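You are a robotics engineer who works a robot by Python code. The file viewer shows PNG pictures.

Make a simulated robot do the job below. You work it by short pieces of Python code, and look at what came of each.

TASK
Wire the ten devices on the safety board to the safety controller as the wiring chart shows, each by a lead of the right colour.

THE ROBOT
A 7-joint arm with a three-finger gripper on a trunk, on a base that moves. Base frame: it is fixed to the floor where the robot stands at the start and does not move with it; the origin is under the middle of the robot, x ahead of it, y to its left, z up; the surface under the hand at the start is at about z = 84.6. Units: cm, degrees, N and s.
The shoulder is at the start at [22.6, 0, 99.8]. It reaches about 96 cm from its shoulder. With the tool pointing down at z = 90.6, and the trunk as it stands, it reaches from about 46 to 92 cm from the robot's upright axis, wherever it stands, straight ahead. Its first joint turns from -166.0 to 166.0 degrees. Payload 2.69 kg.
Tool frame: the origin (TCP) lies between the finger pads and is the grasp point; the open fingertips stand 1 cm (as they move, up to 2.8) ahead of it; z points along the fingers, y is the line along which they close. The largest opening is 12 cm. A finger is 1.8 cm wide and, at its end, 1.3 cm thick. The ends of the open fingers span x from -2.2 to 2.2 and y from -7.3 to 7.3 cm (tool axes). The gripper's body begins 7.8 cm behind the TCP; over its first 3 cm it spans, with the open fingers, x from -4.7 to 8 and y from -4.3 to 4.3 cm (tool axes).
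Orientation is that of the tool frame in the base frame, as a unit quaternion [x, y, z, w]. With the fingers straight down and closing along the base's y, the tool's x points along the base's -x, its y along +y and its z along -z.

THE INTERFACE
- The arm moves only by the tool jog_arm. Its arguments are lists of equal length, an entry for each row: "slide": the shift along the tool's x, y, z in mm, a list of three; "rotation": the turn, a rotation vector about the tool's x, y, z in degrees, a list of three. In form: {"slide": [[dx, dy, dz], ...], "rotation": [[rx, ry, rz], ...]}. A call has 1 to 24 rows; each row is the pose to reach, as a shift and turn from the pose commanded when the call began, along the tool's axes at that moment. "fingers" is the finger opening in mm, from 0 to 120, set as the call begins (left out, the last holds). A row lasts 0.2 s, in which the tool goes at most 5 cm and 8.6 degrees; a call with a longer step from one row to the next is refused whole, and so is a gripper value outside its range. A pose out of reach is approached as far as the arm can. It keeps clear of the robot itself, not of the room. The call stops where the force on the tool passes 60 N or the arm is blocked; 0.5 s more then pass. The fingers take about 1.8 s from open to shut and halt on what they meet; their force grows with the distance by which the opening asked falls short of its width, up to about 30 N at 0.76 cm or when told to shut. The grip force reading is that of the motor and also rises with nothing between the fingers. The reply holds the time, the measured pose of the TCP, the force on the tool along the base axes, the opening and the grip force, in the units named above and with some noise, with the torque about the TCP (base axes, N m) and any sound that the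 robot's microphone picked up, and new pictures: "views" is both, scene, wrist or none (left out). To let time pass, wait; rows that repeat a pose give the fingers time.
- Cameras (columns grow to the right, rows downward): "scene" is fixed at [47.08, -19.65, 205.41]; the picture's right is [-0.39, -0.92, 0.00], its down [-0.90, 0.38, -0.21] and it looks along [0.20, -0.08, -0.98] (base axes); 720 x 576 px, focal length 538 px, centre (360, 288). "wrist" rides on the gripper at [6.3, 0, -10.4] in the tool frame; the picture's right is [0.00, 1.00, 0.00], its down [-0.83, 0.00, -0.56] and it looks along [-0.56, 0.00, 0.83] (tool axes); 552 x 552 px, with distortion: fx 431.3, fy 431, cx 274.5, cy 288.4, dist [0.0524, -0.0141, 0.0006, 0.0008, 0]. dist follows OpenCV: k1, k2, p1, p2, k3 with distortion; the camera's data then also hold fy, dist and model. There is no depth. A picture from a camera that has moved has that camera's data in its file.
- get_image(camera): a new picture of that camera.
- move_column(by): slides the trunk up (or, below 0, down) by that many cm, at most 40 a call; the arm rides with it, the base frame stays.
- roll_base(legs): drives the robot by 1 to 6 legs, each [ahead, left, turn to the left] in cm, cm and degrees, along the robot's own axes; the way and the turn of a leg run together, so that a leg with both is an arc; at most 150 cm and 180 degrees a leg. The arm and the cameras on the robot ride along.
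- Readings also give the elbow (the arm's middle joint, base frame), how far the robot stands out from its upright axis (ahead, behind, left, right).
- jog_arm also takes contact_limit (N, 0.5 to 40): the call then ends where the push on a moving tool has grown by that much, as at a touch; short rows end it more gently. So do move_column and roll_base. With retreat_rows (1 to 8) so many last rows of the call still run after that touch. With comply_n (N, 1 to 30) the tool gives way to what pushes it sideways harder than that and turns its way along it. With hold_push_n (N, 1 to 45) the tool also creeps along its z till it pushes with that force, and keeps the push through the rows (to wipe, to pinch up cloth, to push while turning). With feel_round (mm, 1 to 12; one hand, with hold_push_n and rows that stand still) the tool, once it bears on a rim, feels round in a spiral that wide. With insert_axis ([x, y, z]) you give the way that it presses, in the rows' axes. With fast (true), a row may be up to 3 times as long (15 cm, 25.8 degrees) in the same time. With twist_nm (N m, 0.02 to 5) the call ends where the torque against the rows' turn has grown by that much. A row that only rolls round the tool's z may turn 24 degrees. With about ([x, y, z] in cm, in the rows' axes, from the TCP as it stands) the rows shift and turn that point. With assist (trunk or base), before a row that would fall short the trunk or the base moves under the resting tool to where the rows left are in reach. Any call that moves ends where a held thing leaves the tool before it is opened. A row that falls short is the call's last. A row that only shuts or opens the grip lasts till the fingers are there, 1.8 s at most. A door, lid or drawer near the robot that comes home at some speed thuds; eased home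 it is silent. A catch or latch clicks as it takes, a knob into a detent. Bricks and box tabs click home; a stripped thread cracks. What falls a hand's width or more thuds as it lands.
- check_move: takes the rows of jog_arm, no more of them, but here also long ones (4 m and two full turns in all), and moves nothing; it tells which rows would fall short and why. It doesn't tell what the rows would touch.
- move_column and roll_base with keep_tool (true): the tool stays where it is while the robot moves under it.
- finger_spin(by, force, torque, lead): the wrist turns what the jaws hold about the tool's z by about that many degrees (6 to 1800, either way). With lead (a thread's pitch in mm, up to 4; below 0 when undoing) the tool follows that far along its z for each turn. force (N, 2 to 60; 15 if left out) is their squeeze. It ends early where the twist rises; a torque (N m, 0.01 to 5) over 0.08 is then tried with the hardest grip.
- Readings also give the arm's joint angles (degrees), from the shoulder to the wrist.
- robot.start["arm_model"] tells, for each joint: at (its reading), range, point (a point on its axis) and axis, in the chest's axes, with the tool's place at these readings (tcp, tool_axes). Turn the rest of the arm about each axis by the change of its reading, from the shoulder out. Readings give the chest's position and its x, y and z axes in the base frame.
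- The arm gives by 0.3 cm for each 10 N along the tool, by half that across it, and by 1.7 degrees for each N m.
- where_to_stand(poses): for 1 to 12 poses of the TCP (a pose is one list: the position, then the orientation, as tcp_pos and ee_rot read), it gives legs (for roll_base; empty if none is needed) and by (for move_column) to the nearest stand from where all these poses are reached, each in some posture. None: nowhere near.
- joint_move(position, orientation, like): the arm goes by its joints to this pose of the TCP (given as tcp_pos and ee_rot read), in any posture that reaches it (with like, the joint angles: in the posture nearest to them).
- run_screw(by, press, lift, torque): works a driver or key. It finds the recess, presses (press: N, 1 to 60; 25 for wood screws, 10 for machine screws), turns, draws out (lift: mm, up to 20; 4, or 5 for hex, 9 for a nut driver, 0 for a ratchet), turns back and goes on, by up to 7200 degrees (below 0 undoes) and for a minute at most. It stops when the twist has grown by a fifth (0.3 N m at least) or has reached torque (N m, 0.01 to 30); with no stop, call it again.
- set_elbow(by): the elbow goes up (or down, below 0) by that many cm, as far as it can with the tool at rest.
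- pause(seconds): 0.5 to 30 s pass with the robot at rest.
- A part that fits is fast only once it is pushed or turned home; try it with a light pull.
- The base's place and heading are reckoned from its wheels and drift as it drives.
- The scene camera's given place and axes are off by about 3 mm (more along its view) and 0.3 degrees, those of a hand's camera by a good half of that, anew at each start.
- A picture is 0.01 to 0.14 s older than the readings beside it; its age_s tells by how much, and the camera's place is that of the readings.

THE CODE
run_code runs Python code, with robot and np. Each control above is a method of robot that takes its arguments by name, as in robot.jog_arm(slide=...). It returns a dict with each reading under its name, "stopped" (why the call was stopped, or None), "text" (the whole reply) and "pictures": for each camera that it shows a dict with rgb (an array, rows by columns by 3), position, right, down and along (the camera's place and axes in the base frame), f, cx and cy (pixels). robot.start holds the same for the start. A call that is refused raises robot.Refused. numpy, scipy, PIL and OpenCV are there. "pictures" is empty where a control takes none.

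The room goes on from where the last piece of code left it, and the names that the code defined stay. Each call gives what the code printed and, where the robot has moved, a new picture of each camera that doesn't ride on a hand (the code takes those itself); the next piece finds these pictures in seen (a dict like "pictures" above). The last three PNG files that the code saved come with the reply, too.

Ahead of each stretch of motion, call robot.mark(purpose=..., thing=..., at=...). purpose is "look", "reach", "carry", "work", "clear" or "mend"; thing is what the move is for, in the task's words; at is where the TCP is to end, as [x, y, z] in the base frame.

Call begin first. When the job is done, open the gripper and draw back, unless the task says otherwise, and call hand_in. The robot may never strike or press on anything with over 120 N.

Request:
begin()

```text
The code runs in /workdir/runs/start0.
time: 0.0
tcp_pos: [51.38, -22.86, 113.42]
ee_rot: [0.0, 1.0, 0.0, 0.0]
wrist_force: [-0.2, 0.2, -0.1]
ft_torque: [0.01, -0.01, -0.02]
grip_width: 11.99
finger_force: 0.0
joint angles: [-22.6, 119.9, 54.0, 98.9, 50.8, 115.2, 84.7]
elbow: [51.29, 9.12, 119.52]
trunk travel left (down, up): [-57.5, 3.8]
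robot x, y, heading: [0.01, -0.41, -0.2]
stands out: [59.4, 30.6, 30.6, 30.9]
chest position: [12.53, 0.06, 99.75]
chest axes: [[1.0, 0.0, 0.0], [0.0, 1.0, 0.0], [0.0, 0.0, 1.0]]
at 0 s; pictures: scene
```

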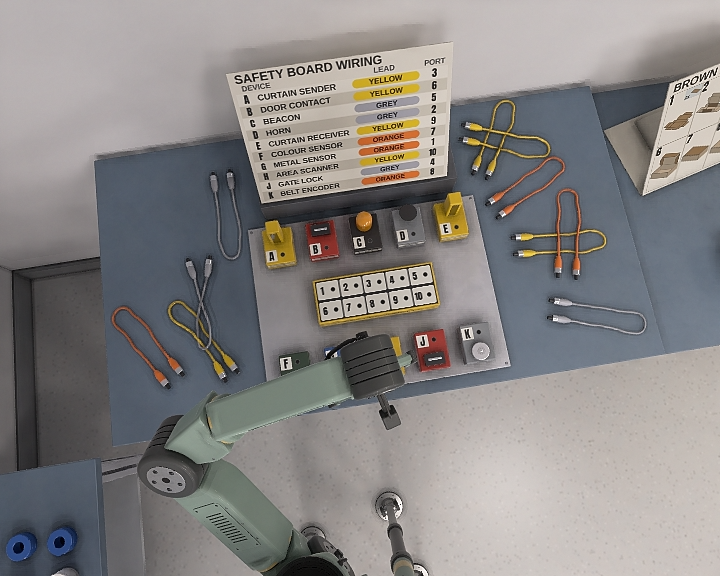

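```python
import numpy as np, cv2, json, os
from PIL import Image
print(robot.start.keys())
print({k:v for k,v in robot.start.items() if k not in ('pictures','text')})
s=robot.get_image(camera='scene')
w=robot.get_image(camera='wrist')
print(s.keys()); print(s['text']); print(w['text'])
S=s['pictures']['scene']; W=w['pictures']['wrist']
print({k:v for k,v in S.items() if k!='rgb'})
print({k:v for k,v in W.items() if k!='rgb'})
def save(a,name,sc=1):
    im=Image.fromarray(np.asarray(a).astype(np.uint8))
    if sc!=1: im=im.resize((int(im.width*sc),int(im.height*sc)),Image.LANCZOS)
    im.save(name)
save(S['rgb'][30:230,210:470],'chart.png',4)
save(S['rgb'][180:400,230:530],'board.png',4)
save(W['rgb'],'w.png',2)
```

```text
dict_keys(['stopped', 'text', 'time', 'tcp_pos', 'ee_rot', 'wrist_force', 'ft_torque', 'grip_width', 'finger_force', 'joint angles', 'elbow', 'trunk travel left (down, up)', 'robot x, y, heading', 'stands out', 'chest position', 'chest axes', 'pictures', 'arm_model'])
{'stopped': None, 'time': 0.0, 'tcp_pos': [51.38, -22.86, 113.42], 'ee_rot': [0.0, 1.0, 0.0, 0.0], 'wrist_force': [-0.2, 0.2, -0.1], 'ft_torque': [0.01, -0.01, -0.02], 'grip_width': 11.99, 'finger_force': 0.0, 'joint angles': [-22.6, 119.9, 54.0, 98.9, 50.8, 115.2, 84.7], 'elbow': [51.29, 9.12, 119.52], 'trunk travel left (down, up)': [-57.5, 3.8], 'robot x, y, heading': [0.01, -0.41, -0.2], 'stands out': [59.4, 30.6, 30.6, 30.9], 'chest position': [12.53, 0.06, 99.75], 'chest axes': [[1.0, 0.0, 0.0], [0.0, 1.0, 0.0], [0.0, 0.0, 1.0]], 'arm_model': {'at': [-22.65, 119.9, 54.04, 98.94, 50.83, 115.16, 84.73], 'range': [[-164.0, 164.0], [-66.0, 124.0], [-147.0, 147.0], [2.0, 147.0], [-164.0, 164.0], [-115.0, 115.0], [-172.0, 172.0]], 'point': [[10.0, 0.0, 10.0], [10.0, 0.0, 0.0], [18.64, 3.61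, 5.38], [38.95, 8.98, 19.74], [40.8, -0.71, 26.66], [38.76, -22.77, 37.07], [38.76, -22.77, 30.07]], 'axis': [[0.0, 0.0, -1.0], [0.3851, -0.9229, 0.0], [0.8001, 0.3338, 0.4984], [0.5985, -0.3866, -0.7017], [-0.0833, -0.9012, 0.4254], [0.9958, -0.0921, -0.0001], [-0.0001, -0.0002, -1.0]], 'slides': [False, False, False, False, False, False, False], 'tcp': [38.76, -22.77, 13.53], 'tool_axes': [[-1.0, 0.0003, 0.0001], [0.0003, 1.0, -0.0002], [-0.0001, -0.0002, -1.0]]}}
dict_keys(['stopped', 'text', 'taken', 'pictures'])
taken
taken
{'position': array([ 47.08, -19.65, 205.41]), 'right': array([-0.3913, -0.9203,  0.    ]), 'down': array([-0.8993,  0.3823, -0.2122]), 'along': array([ 0.1953, -0.083 , -0.9772]), 'f': 538.2, 'cx': 360.0, 'cy': 288.0, 'age_s': 0.046}
{'position': array([ 45.1 , -22.75, 123.81]), 'right': array([-4.4e-03,  1.0e+00,  6.0e-04]), 'down': array([0.831 , 0.0033, 0.5563]), 'along': array([ 0.5563,  0.0029, -0.831 ]), 'f': 431.3, 'cx': 274.5, 'cy': 288.4, 'fy': 431.0, 'dist': array([ 0.0524, -0.0141,  0.0006,  0.0008,  0.    ]), 'model': 'radial', 'age_s': 0.025}
at 0 s; pictures: chart.png, board.png, w.png
```

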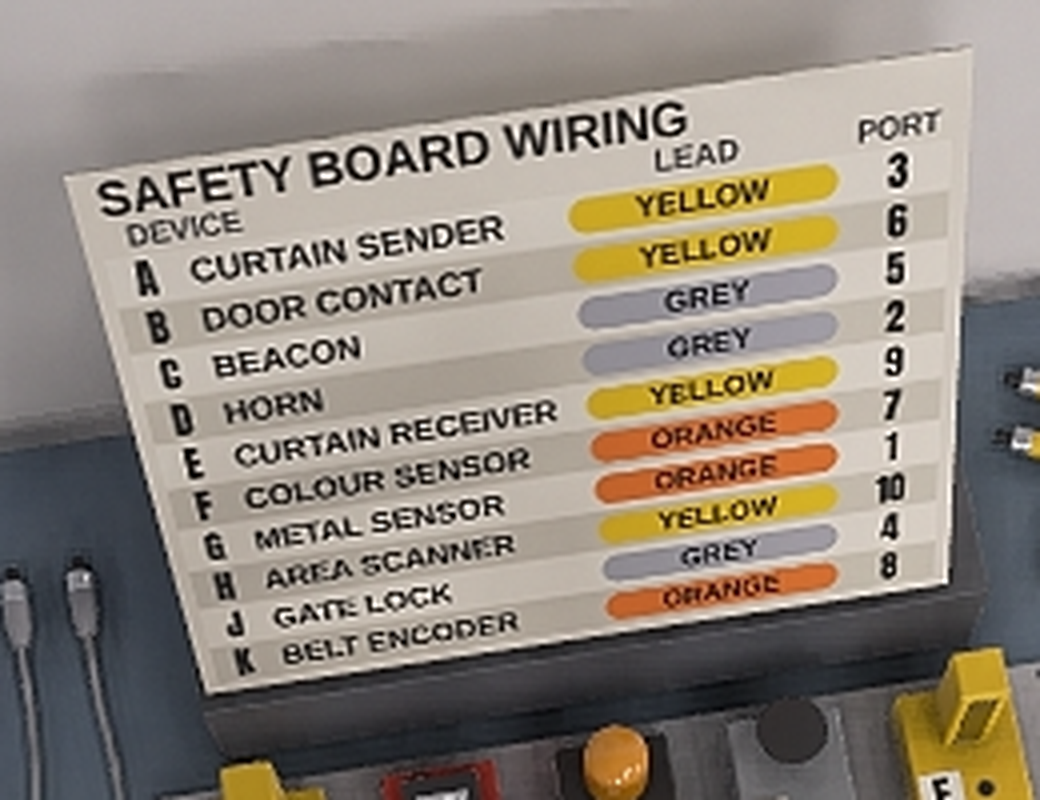

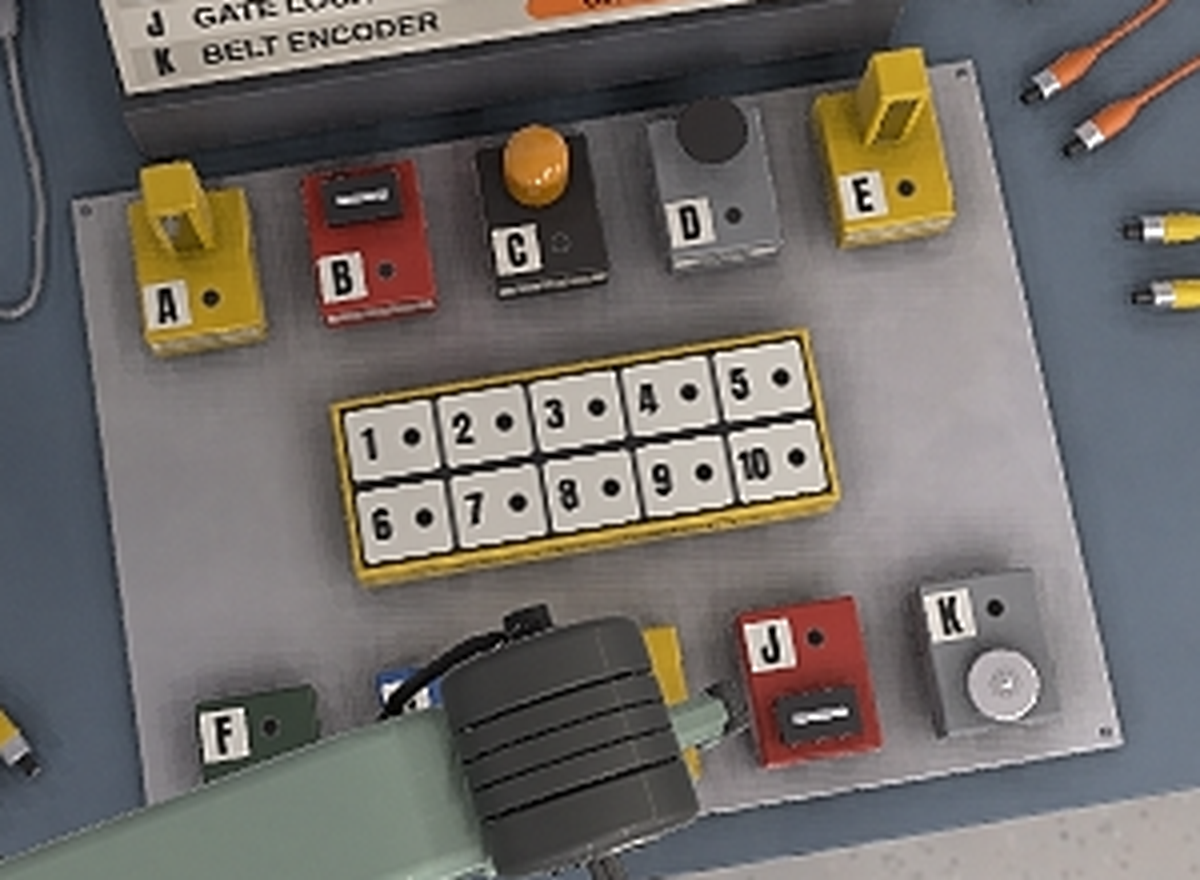

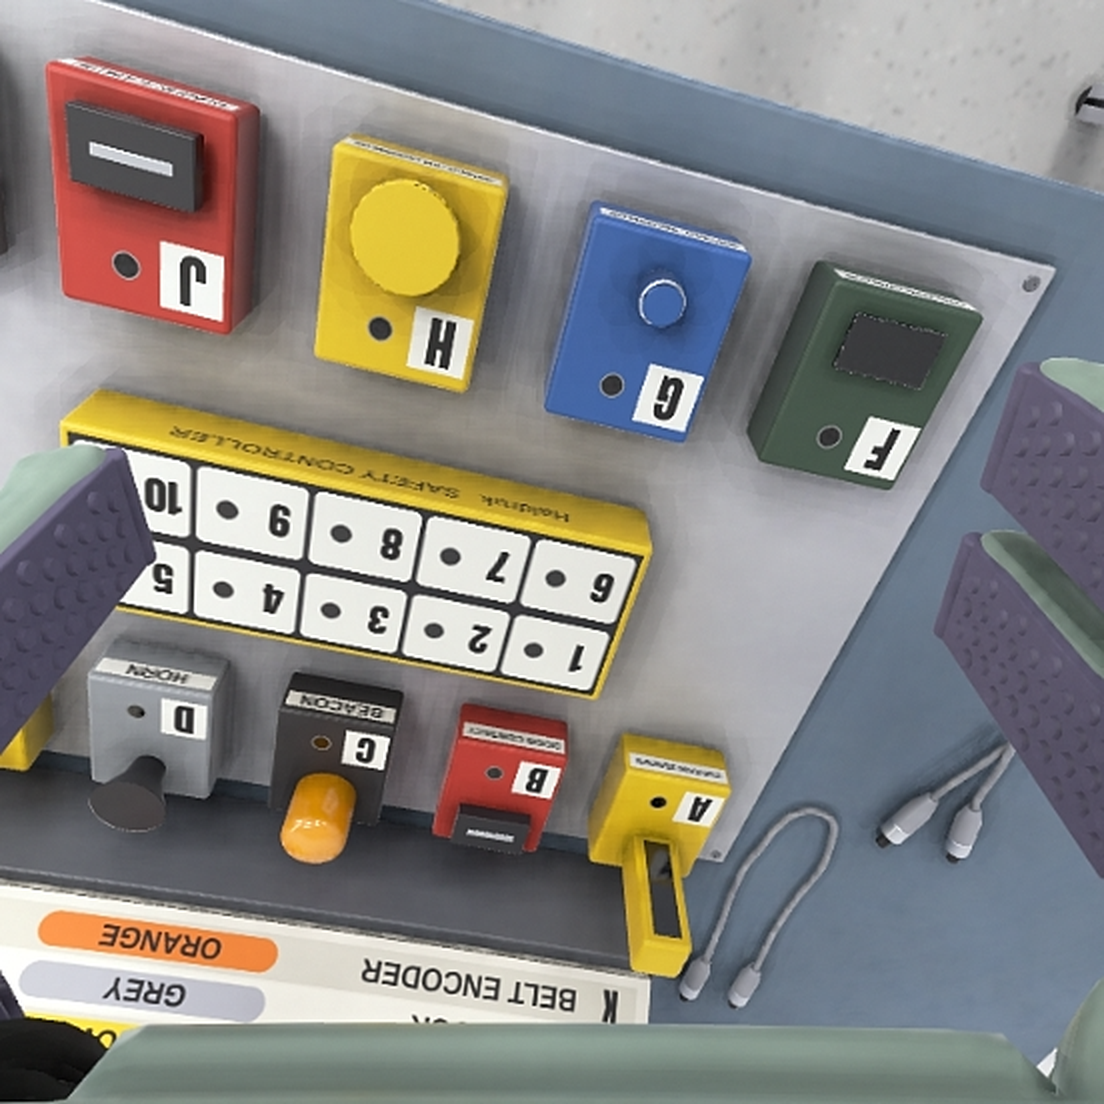

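```python
from scipy.spatial.transform import Rotation as Rot
def grab(cam,n=6):
    ims=[]
    for i in range(n):
        p=robot.get_image(camera=cam)['pictures'][cam]; ims.append(p['rgb'].astype(np.float32))
    p=dict(p); p['rgb']=np.mean(ims,0); return p
S0=grab('scene',10); W0=grab('wrist',10)
def crop(p,x0,y0,x1,y1,sc,name):
    a=np.clip(p['rgb'][y0:y1,x0:x1],0,255)
    a=cv2.resize(a,None,fx=sc,fy=sc,interpolation=cv2.INTER_CUBIC)
    Image.fromarray(np.clip(a,0,255).astype(np.uint8)).save(name)
crop(S0,95,155,265,400,5,'l.png')
crop(S0,450,90,660,345,5,'r.png')
crop(W0,330,360,520,520,6,'wl.png')
```

```text
at 0 s; pictures: l.png, r.png, wl.png
```

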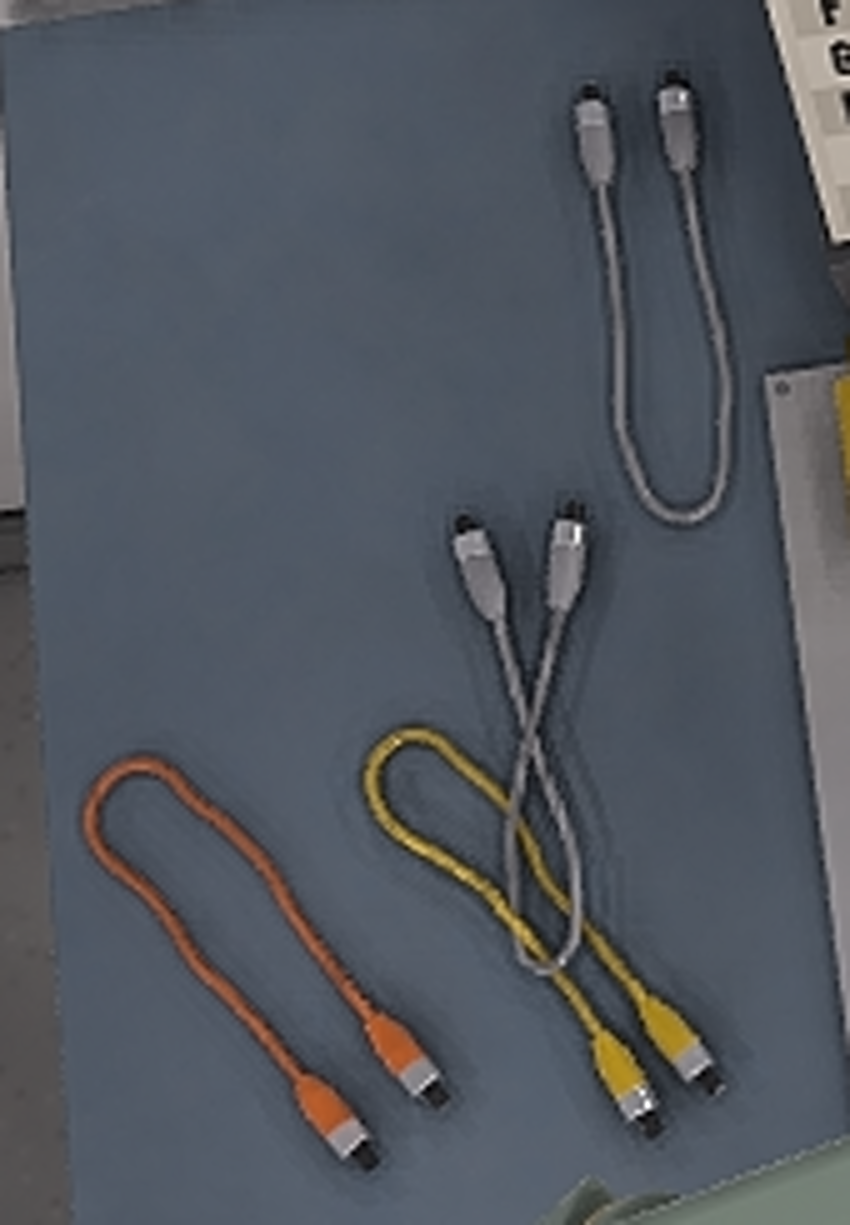

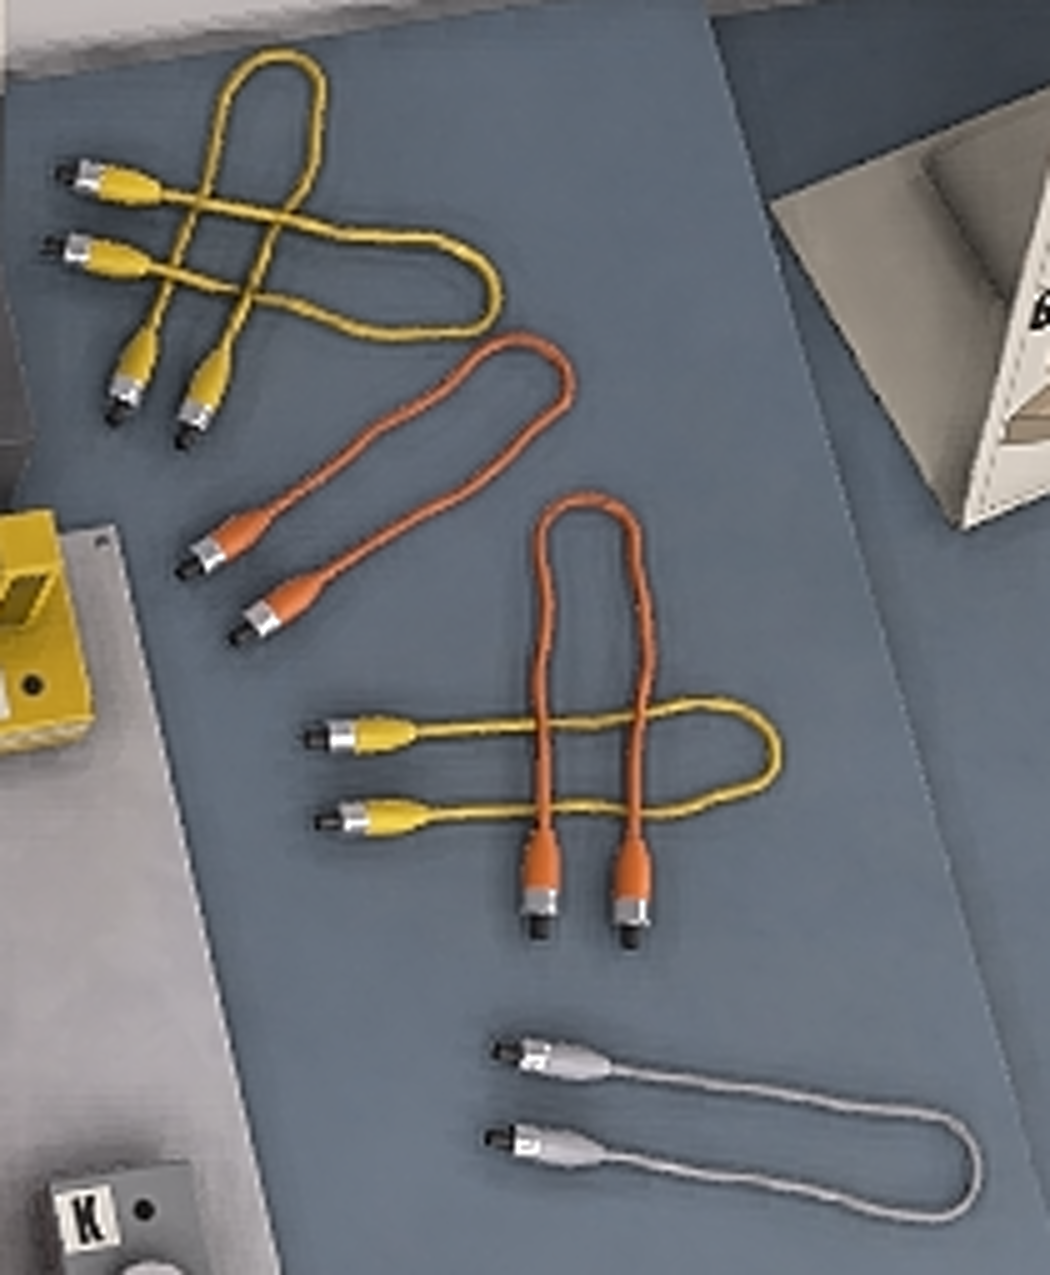

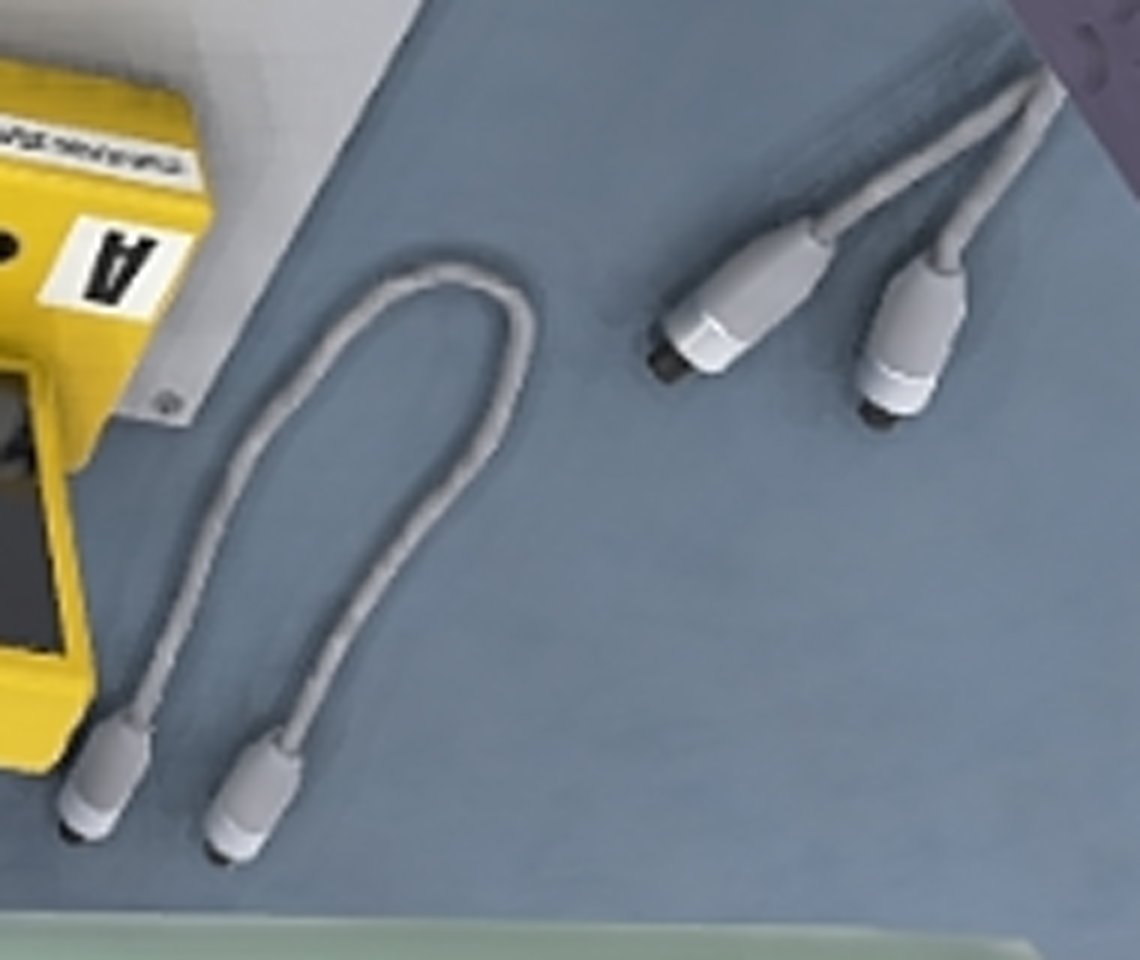

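```python
def ray(p,uv):
    uv=np.asarray(uv,float)
    if 'dist' in p:
        K=np.array([[p['f'],0,p['cx']],[0,p['fy'],p['cy']],[0,0,1]])
        x,y=cv2.undistortPoints(uv.reshape(1,1,2),K,np.asarray(p['dist'],float)).ravel()
    else:
        x=(uv[0]-p['cx'])/p['f']; y=(uv[1]-p['cy'])/p['f']
    d=p['along']+x*p['right']+y*p['down']
    return np.asarray(p['position'],float),d/np.linalg.norm(d)
def onz(p,uv,z):
    o,d=ray(p,uv); return o+d*(z-o[2])/d[2]
def proj(p,X):
    X=np.atleast_2d(np.asarray(X,float))-p['position']
    z=X@p['along']; x=X@p['right']/z; y=X@p['down']/z
    if 'dist' in p:
        k1,k2,p1,p2,k3=p['dist']; r2=x*x+y*y; k=1+k1*r2+k2*r2*r2
        x,y=x*k+2*p1*x*y+p2*(r2+2*x*x), y*k+p1*(r2+2*y*y)+2*p2*x*y
        return np.c_[x*p['f']+p['cx'],y*p['fy']+p['cy']]
    return np.c_[x*p['f']+p['cx'],y*p['f']+p['cy']]
def tri(obs):
    A=np.zeros((3,3));b=np.zeros(3);rs=[]
    for p,uv in obs:
        o,d=ray(p,uv);M=np.eye(3)-np.outer(d,d);A+=M;b+=M@o;rs.append((o,M))
    X=np.linalg.solve(A,b); return X,[float(np.linalg.norm(M@(X-o))) for o,M in rs]
def blob(p,uv,r):
    g=p['rgb'].max(2); u,v=uv
    for it in range(3):
        x0,y0=int(round(u))-r-1,int(round(v))-r-1
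        a=g[y0:y0+2*r+3,x0:x0+2*r+3]; yy,xx=np.mgrid[y0:y0+2*r+3,x0:x0+2*r+3]
        d=np.hypot(xx-u,yy-v); bg=np.median(a[(d>r-1)&(d<=r+.5)]); lo=a[d<=r].min()
        wt=np.clip((bg-a)/(bg-lo+1e-6)-0.25,0,0.5)*(d<=r)
        u,v=(wt*xx).sum()/wt.sum(),(wt*yy).sum()/wt.sum()
    return np.array([u,v])
sp={'1':(412,437),'2':(504,422),'3':(597,407),'4':(689,392),'5':(781,377),'6':(425,517),'7':(518,502),'8':(611,487),'9':(704,472),'10':(796,457),'A':(211,298),'B':(387,271),'C':(561,242),'D':(734,215),'E':(906,188),'F':(269,727),'J':(815,637),'K':(995,607)}
sp={k:np.array([230+(v[0]+.5)/4-.5,180+(v[1]+.5)/4-.5]) for k,v in sp.items()}
wp={'1':(533,650),'2':(434,630),'3':(330,610),'4':(223,589),'6':(555,578),'7':(451,556),'8':(341,533),'9':(227,509),'A':(657,802),'B':(494,773),'C':(321,742),'D':(136,711),'F':(829,436),'G':(612,385),'H':(380,328),'J':(126,264)}
wp={k:np.array([(v[0]+.5)/2-.5,(v[1]+.5)/2-.5]) for k,v in wp.items()}
for k in sp:
    if k!='C': sp[k]=blob(S0,sp[k],4)
for k in wp:
    if k not in 'C': wp[k]=blob(W0,wp[k],8)
np.set_printoptions(precision=2,suppress=True,linewidth=150)
for k in wp:
    if k in sp:
        print(k,sp[k],wp[k],*tri([(S0,sp[k]),(W0,wp[k])]))
def L(u,v): return (95+(u+.5)/5-.5,155+(v+.5)/5-.5)
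def Rr(u,v): return (450+(u+.5)/5-.5,90+(v+.5)/5-.5)
def WL(u,v): return (330+(u+.5)/6-.5,360+(v+.5)/6-.5)
print('board corner screw',tri([(S0,(230+85.5/4-.5,180+210.5/4-.5)),(W0,WL(167,404))]))
print('plug ring',tri([(S0,L(568,533)),(W0,WL(702,340))]))
print('plug ring',tri([(S0,L(470,545)),(W0,WL(895,390))]))
print('plug rear',tri([(S0,L(560,612)),(W0,WL(822,232))]))
print('loop',tri([(S0,L(685,518)),(W0,WL(470,275))]))
leads={
'g1':[(L(590,85),L(602,185)),(L(673,70),L(686,172))],
'g2':[(L(461,515),L(499,622)),(L(574,498),L(560,612))],
'y1':[(L(655,1137),L(600,1035)),(L(718,1092),L(645,997))],
'o1':[(L(372,1168),L(300,1077)),(L(442,1105),L(371,1015))],
'y2':[(Rr(55,172),Rr(163,192)),(Rr(42,246),Rr(152,266))],
'y3':[(Rr(112,423),Rr(151,328)),(Rr(181,447),Rr(225,350))],
'o2':[(Rr(177,575),Rr(270,512)),(Rr(229,642),Rr(325,577))],
'o3':[(Rr(540,940),Rr(544,828)),(Rr(630,950),Rr(635,838))],
'y4':[(Rr(305,738),Rr(418,733)),(Rr(314,821),Rr(428,813))],
'g3':[(Rr(492,1049),Rr(612,1066)),(Rr(485,1137),Rr(606,1154))]}
for k,v in leads.items():
    for t,r in v:
        T=onz(S0,t,85.0);R_=onz(S0,r,85.0);d=T-R_
        print(k,T,R_,'len %.2f'%np.linalg.norm(d),'az %.0f'%np.degrees(np.arctan2(d[1],d[0])))
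```

```text
1 [332.49 288.71] [266.28 324.71] [ 72.44 -23.65  89.6 ] [0.2034909425475402, 0.2034909425475375]
2 [355.53 285.08] [216.53 314.9 ] [ 71.28 -28.63  89.46] [0.2228043960570203, 0.22280439605701854]
3 [378.67 281.41] [164.9  304.81] [ 70.12 -33.66  89.29] [0.2521464706942203, 0.25214647069423074]
4 [401.74 277.55] [111.2  294.42] [ 69.03 -38.76  89.02] [0.2722125639826535, 0.27221256398265037]
6 [335.52 308.98] [277.29 288.83] [ 67.96 -22.55  89.76] [0.18263938284517142, 0.18263938284516681]
7 [358.98 305.34] [224.66 277.81] [ 66.76 -27.53  89.66] [0.22784135663420477, 0.22784135663420452]
8 [382.34 301.45] [170.11 266.41] [ 65.67 -32.58  89.34] [0.2725678276096803, 0.27256782760968534]
9 [405.51 297.63] [113.15 254.53] [ 64.57 -37.68  89.01] [0.28381284456928707, 0.2838128445692722]
A [282.28 254.1 ] [328.69 400.81] [ 84.32 -16.37  88.94] [0.16373675265781112, 0.16373675265781024]
B [326.01 247.11] [246.75 386.1 ] [ 82.08 -25.98  88.77] [0.21802526040465364, 0.2180252604046506]
C [369.88 240.12] [160.25 370.75] [ 79.88 -35.71  88.47] [0.2934776998744953, 0.2934776998745008]
D [412.83 233.43] [ 68.07 355.42] [ 77.63 -45.39  88.29] [0.2930476025575328, 0.29304760255755086]
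F [297.04 361.26] [414.17 218.  ] [ 60.7  -10.79  89.68] [0.05221349914952576, 0.052213499149535464]
J [433.3 339. ] [ 62.59 132.23] [ 54.02 -39.78  87.79] [0.2927421024649703, 0.2927421024649832]
board corner screw (array([ 93.24, -11.48,  85.5 ]), [0.14903023583077854, 0.14903023583077818])
plug ring (array([90.42, -0.17, 85.87]), [0.0018063430816161216, 0.0018063430816348117])
plug ring (array([91.51,  4.09, 86.23]), [0.005870320868333669, 0.0058703208683242095])
plug rear (array([86.98,  1.47, 85.93]), [0.0725297572741657, 0.07252975727414286])
loop (array([89.18, -5.24, 85.26]), [0.052249544209243624, 0.05224954420924813])
g1 [111.33  -8.48  85.  ] [106.29  -7.28  85.  ] len 5.19 az -13
g1 [110.5  -12.42  85.  ] [105.34 -11.19  85.  ] len 5.31 az -13
g2 [93.49  4.25 85.  ] [87.98  4.31 85.  ] len 5.51 az -1
g2 [92.21 -0.85 85.  ] [87.33  1.58 85.  ] len 5.45 az -26
y1 [63.22  5.71 85.  ] [68.38  6.43 85.  ] len 5.21 az -172
y1 [63.98  2.47 85.  ] [69.19  4.01 85.  ] len 5.43 az -164
o1 [66.83 17.63 85.  ] [71.84 19.29 85.  ] len 5.28 az -162
o1 [68.22 13.9  85.  ] [73.21 15.51 85.  ] len 5.25 az -162
y2 [ 99.36 -68.67  85.  ] [ 96.32 -73.08  85.  ] len 5.35 az 55
y2 [ 96.03 -66.4   85.  ] [ 92.98 -70.87  85.  ] len 5.41 az 56
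y3 [ 86.34 -65.54  85.  ] [ 90.06 -69.41  85.  ] len 5.36 az 134
y3 [ 83.94 -68.05  85.  ] [ 87.62 -72.2   85.  ] len 5.55 az 132
o2 [ 78.16 -65.04  85.  ] [ 79.29 -70.51  85.  ] len 5.58 az 102
o2 [ 74.19 -65.84  85.  ] [ 75.33 -71.45  85.  ] len 5.73 az 101
o3 [ 55.62 -72.64  85.  ] [ 60.3  -75.29  85.  ] len 5.37 az 151
o3 [ 53.58 -76.23  85.  ] [ 58.22 -78.95  85.  ] len 5.38 az 150
y4 [ 68.55 -67.03  85.  ] [ 66.7 -72.   85. ] len 5.30 az 70
y4 [ 64.78 -65.62  85.  ] [ 63.05 -70.66  85.  ] len 5.33 az 71
g3 [ 51.93 -68.27  85.  ] [ 49.09 -72.93  85.  ] len 5.46 az 59
g3 [ 48.44 -66.11  85.  ] [ 45.61 -70.79  85.  ] len 5.47 az 59
at 0 s; pictures: none, as the robot has not moved
```

```python
ps=[robot.get_image(camera='wrist')['pictures']['wrist'] for i in range(8)]
np.set_printoptions(precision=4)
for p in ps: print(p['position'],p['right'],p['along'])
np.set_printoptions(precision=2)
for n,uv in dict(tFL=(112,445),tBL=(95,158),tBR=(590,86),tFR=(655,354),t2=(103,460),t2b=(103,576)).items(): print(n,onz(S0,uv,84.6))
for n,uv in dict(bBL=(248,229.5),bBR=(472.5,194.5),bFR=(510.5,366)).items(): print(n,onz(S0,uv,85.2))
def Wc(u,v): return ((u+.5)/2-.5,(v+.5)/2-.5)
print('chart bottom left',tri([(S0,(210+207/4,30+693/4)),(W0,Wc(651,977))]))
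print('A tower top',tri([(S0,(230+168/4,180+183/4)),(W0,Wc(661,958))]))
print('beacon top',tri([(S0,(230+535/4,180+152/4)),(W0,Wc(311,838))]))
print('horn top',tri([(S0,(230+712/4,180+130/4)),(W0,Wc(127,804))]))
print('J top',tri([(S0,(230+818/4,180+716/4)),(W0,Wc(131,159))]))
print('B top',tri([(S0,(230+361/4,180+196/4)),(W0,Wc(491,834))]))
crop(W0,440,160,552,460,4,'f2.png'); crop(W0,0,200,112,400,5,'f1.png'); crop(S0,130,300,450,576,3.5,'arm.png')
```

```text
[ 45.1  -22.75 123.81] [-0.0044  1.      0.0006] [ 0.5563  0.0029 -0.831 ]
[ 45.1  -22.75 123.81] [-0.0044  1.      0.0006] [ 0.5563  0.0029 -0.831 ]
[ 45.1  -22.75 123.81] [-0.0044  1.      0.0006] [ 0.5563  0.0029 -0.831 ]
[ 45.1  -22.75 123.81] [-0.0044  1.      0.0006] [ 0.5563  0.0029 -0.831 ]
[ 45.1  -22.75 123.81] [-0.0044  1.      0.0006] [ 0.5563  0.0029 -0.831 ]
[ 45.1  -22.75 123.81] [-0.0044  1.      0.0006] [ 0.5563  0.0029 -0.831 ]
[ 45.1  -22.75 123.81] [-0.0044  1.      0.0006] [ 0.5563  0.0029 -0.831 ]
[ 45.1  -22.75 123.81] [-0.0044  1.      0.0006] [ 0.5563  0.0029 -0.831 ]
tFL [60.25 32.97 84.6 ]
tBL [126.04  16.59  84.6 ]
tBR [  96.29 -103.07   84.6 ]
tFR [ 31.49 -84.74  84.6 ]
t2 [58.03 35.68 84.6 ]
t2b [36.11 42.49 84.6 ]
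bBL [ 94.26 -11.21  85.2 ]
bBR [ 81.56 -63.34  85.2 ]
bFR [ 41.78 -53.63  85.2 ]
chart bottom left (array([ 95.83, -16.46,  92.63]), [0.23377627026422756, 0.23377627026422518])
A tower top (array([ 88.81, -16.73,  95.87]), [0.25449760831629875, 0.25449760831629925])
beacon top (array([ 84.27, -36.12,  91.51]), [0.22582789299140799, 0.22582789299140157])
horn top (array([ 81.77, -45.79,  91.15]), [0.2698182228530461, 0.2698182228530392])
J top (array([ 49.99, -38.06,  88.8 ]), [0.33472924452129726, 0.33472924452130803])
B top (array([ 86.25, -26.29,  89.66]), [0.27195249727471055, 0.2719524972747175])
at 0 s; pictures: f2.png, f1.png, arm.png
```

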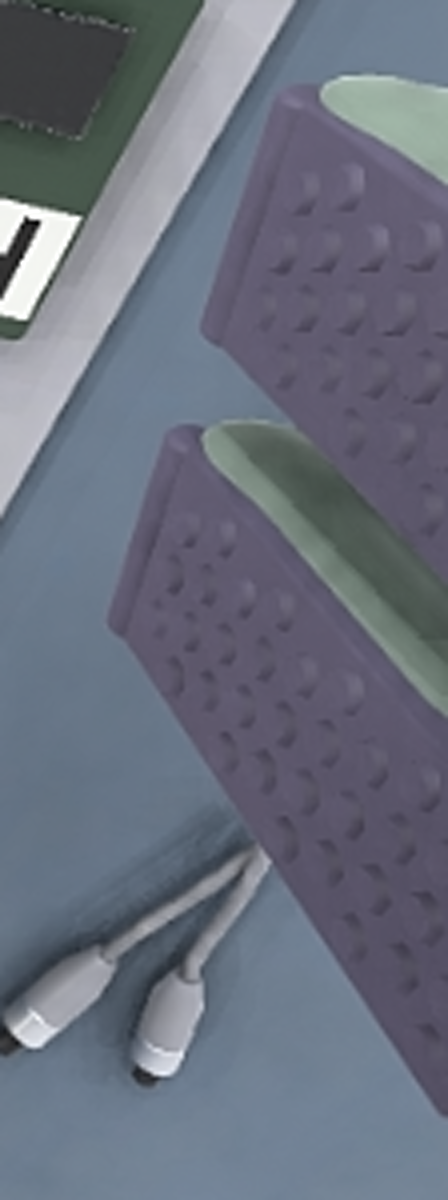

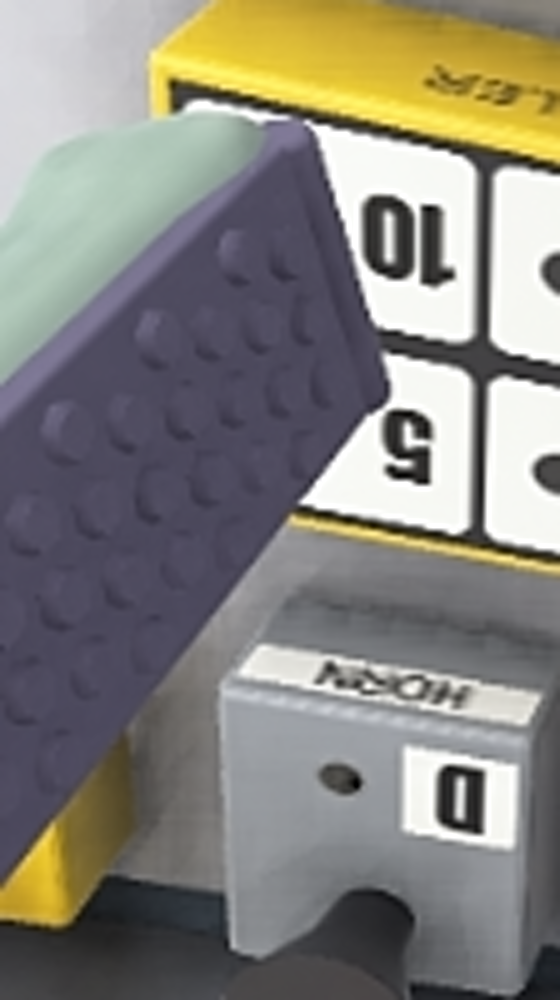

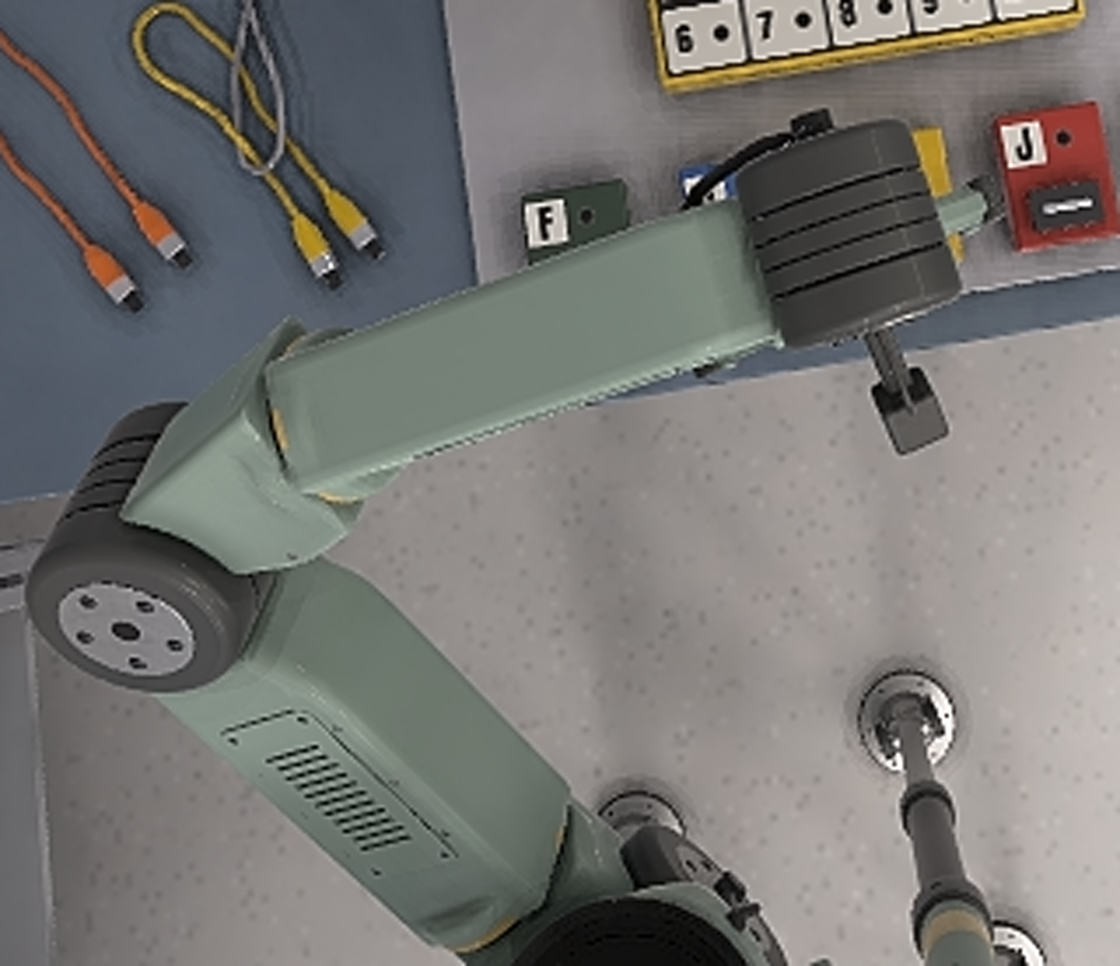

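```python
np.set_printoptions(precision=2)
CT=dict(position=np.array([6.3,0,-10.4]),right=np.array([0,1.,0]),down=np.array([-0.831,0,-0.5563]),along=np.array([-0.5563,0,0.831]),f=431.3,fy=431.,cx=274.5,cy=288.4,dist=W0['dist'])
def ony(p,uv,y):
    o,d=ray(p,uv); return o+d*(y-o[1])/d[1]
F2=lambda u,v:(440+(u+.5)/4-.5,160+(v+.5)/4-.5); F1=lambda u,v:((u+.5)/5-.5,200+(v+.5)/5-.5)
for uv in [(278,88),(200,335),(168,430),(106,625),(444,1112)]: print(ony(CT,F2(*uv),6.0))
for uv in [(308,122),(390,395),(0,405),(0,875)]: print(ony(CT,F1(*uv),-6.0))
AM=robot.start['arm_model']
Q0=np.array(AM['at']);PT=np.array(AM['point']);AX=np.array(AM['axis']);AX/=np.linalg.norm(AX,axis=1)[:,None];RG=np.array(AM['range'])
print(AM['tool_axes'])
TA=np.array(AM['tool_axes']).T
def rod(a,t):
    K=np.array([[0,-a[2],a[1]],[a[2],0,-a[0]],[-a[1],a[0],0]]);return np.eye(3)+np.sin(t)*K+(1-np.cos(t))*K@K
def fk(q):
    R=np.eye(3);t=np.zeros(3);pts=[];axs=[]
    for i in range(7):
        pts.append(R@PT[i]+t);axs.append(R@AX[i])
        Ri=rod(AX[i],np.radians(q[i]-Q0[i]));ti=PT[i]-Ri@PT[i]
        t=R@ti+t;R=R@Ri
    return R@np.array(AM['tcp'])+t,R@TA,np.array(pts),np.array(axs)
print(fk(np.zeros(7)))
print(fk(np.array([0,90,0,0,0,0,0])))
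print(fk(np.array([0,90,0,45,0,45,0])))
```

```text
[2.33 6.   0.45]
[0.56 6.   0.43]
[-0.22  6.    0.45]
[-2.01  6.    0.47]
[-1.74  6.   -4.22]
[ 0.98 -6.    0.81]
[-0.83 -6.    0.79]
[ 1.12 -6.   -2.35]
[-0.6  -6.   -3.48]
[[-1.0, 0.0003, 0.0001], [0.0003, 1.0, -0.0002], [-0.0001, -0.0002, -1.0]]
(array([ 10.01,   0.01, -95.54]), array([[-1.,  0.,  0.],
       [ 0.,  1., -0.],
       [-0., -0., -1.]]), array([[ 10.  ,   0.  ,  10.  ],
       [ 10.  ,   0.  ,   0.  ],
       [ 10.  ,   0.  , -10.8 ],
       [ 13.53,   0.  , -36.  ],
       [ 10.  ,   0.  , -47.52],
       [ 10.  ,   0.01, -72.  ],
       [ 10.01,   0.  , -79.  ]]), array([[ 0.,  0., -1.],
       [-0., -1.,  0.],
       [-0., -0., -1.],
       [ 0., -1., -0.],
       [-0., -0., -1.],
       [ 0., -1.,  0.],
       [ 0., -0., -1.]]))
(array([105.54,   0.01,   0.01]), array([[ 0.,  0.,  1.],
       [ 0.,  1., -0.],
       [-1.,  0.,  0.]]), array([[10.  ,  0.  , 10.  ],
       [10.  ,  0.  ,  0.  ],
       [20.8 ,  0.  , -0.  ],
       [46.  ,  0.  ,  3.53],
       [57.52,  0.  ,  0.  ],
       [82.  ,  0.  ,  0.  ],
       [89.  ,  0.  ,  0.01]]), array([[ 0.,  0., -1.],
       [-0., -1.,  0.],
       [ 1., -0., -0.],
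       [ 0., -1.,  0.],
       [ 1., -0., -0.],
       [-0., -1.,  0.],
       [ 1., -0.,  0.]]))
(array([73.95,  0.01, 50.03]), array([[ 1., -0., -0.],
       [ 0.,  1., -0.],
       [ 0.,  0.,  1.]]), array([[10.  ,  0.  , 10.  ],
       [10.  ,  0.  ,  0.  ],
       [20.8 ,  0.  , -0.  ],
       [46.  ,  0.  ,  3.53],
       [56.64,  0.  ,  9.18],
       [73.95,  0.01, 26.49],
       [73.95,  0.  , 33.49]]), array([[ 0.  ,  0.  , -1.  ],
       [-0.  , -1.  ,  0.  ],
       [ 1.  , -0.  , -0.  ],
       [ 0.  , -1.  ,  0.  ],
       [ 0.71, -0.  ,  0.71],
       [-0.  , -1.  ,  0.  ],
       [-0.  , -0.  ,  1.  ]]))
at 0 s; pictures: none, as the robot has not moved
```

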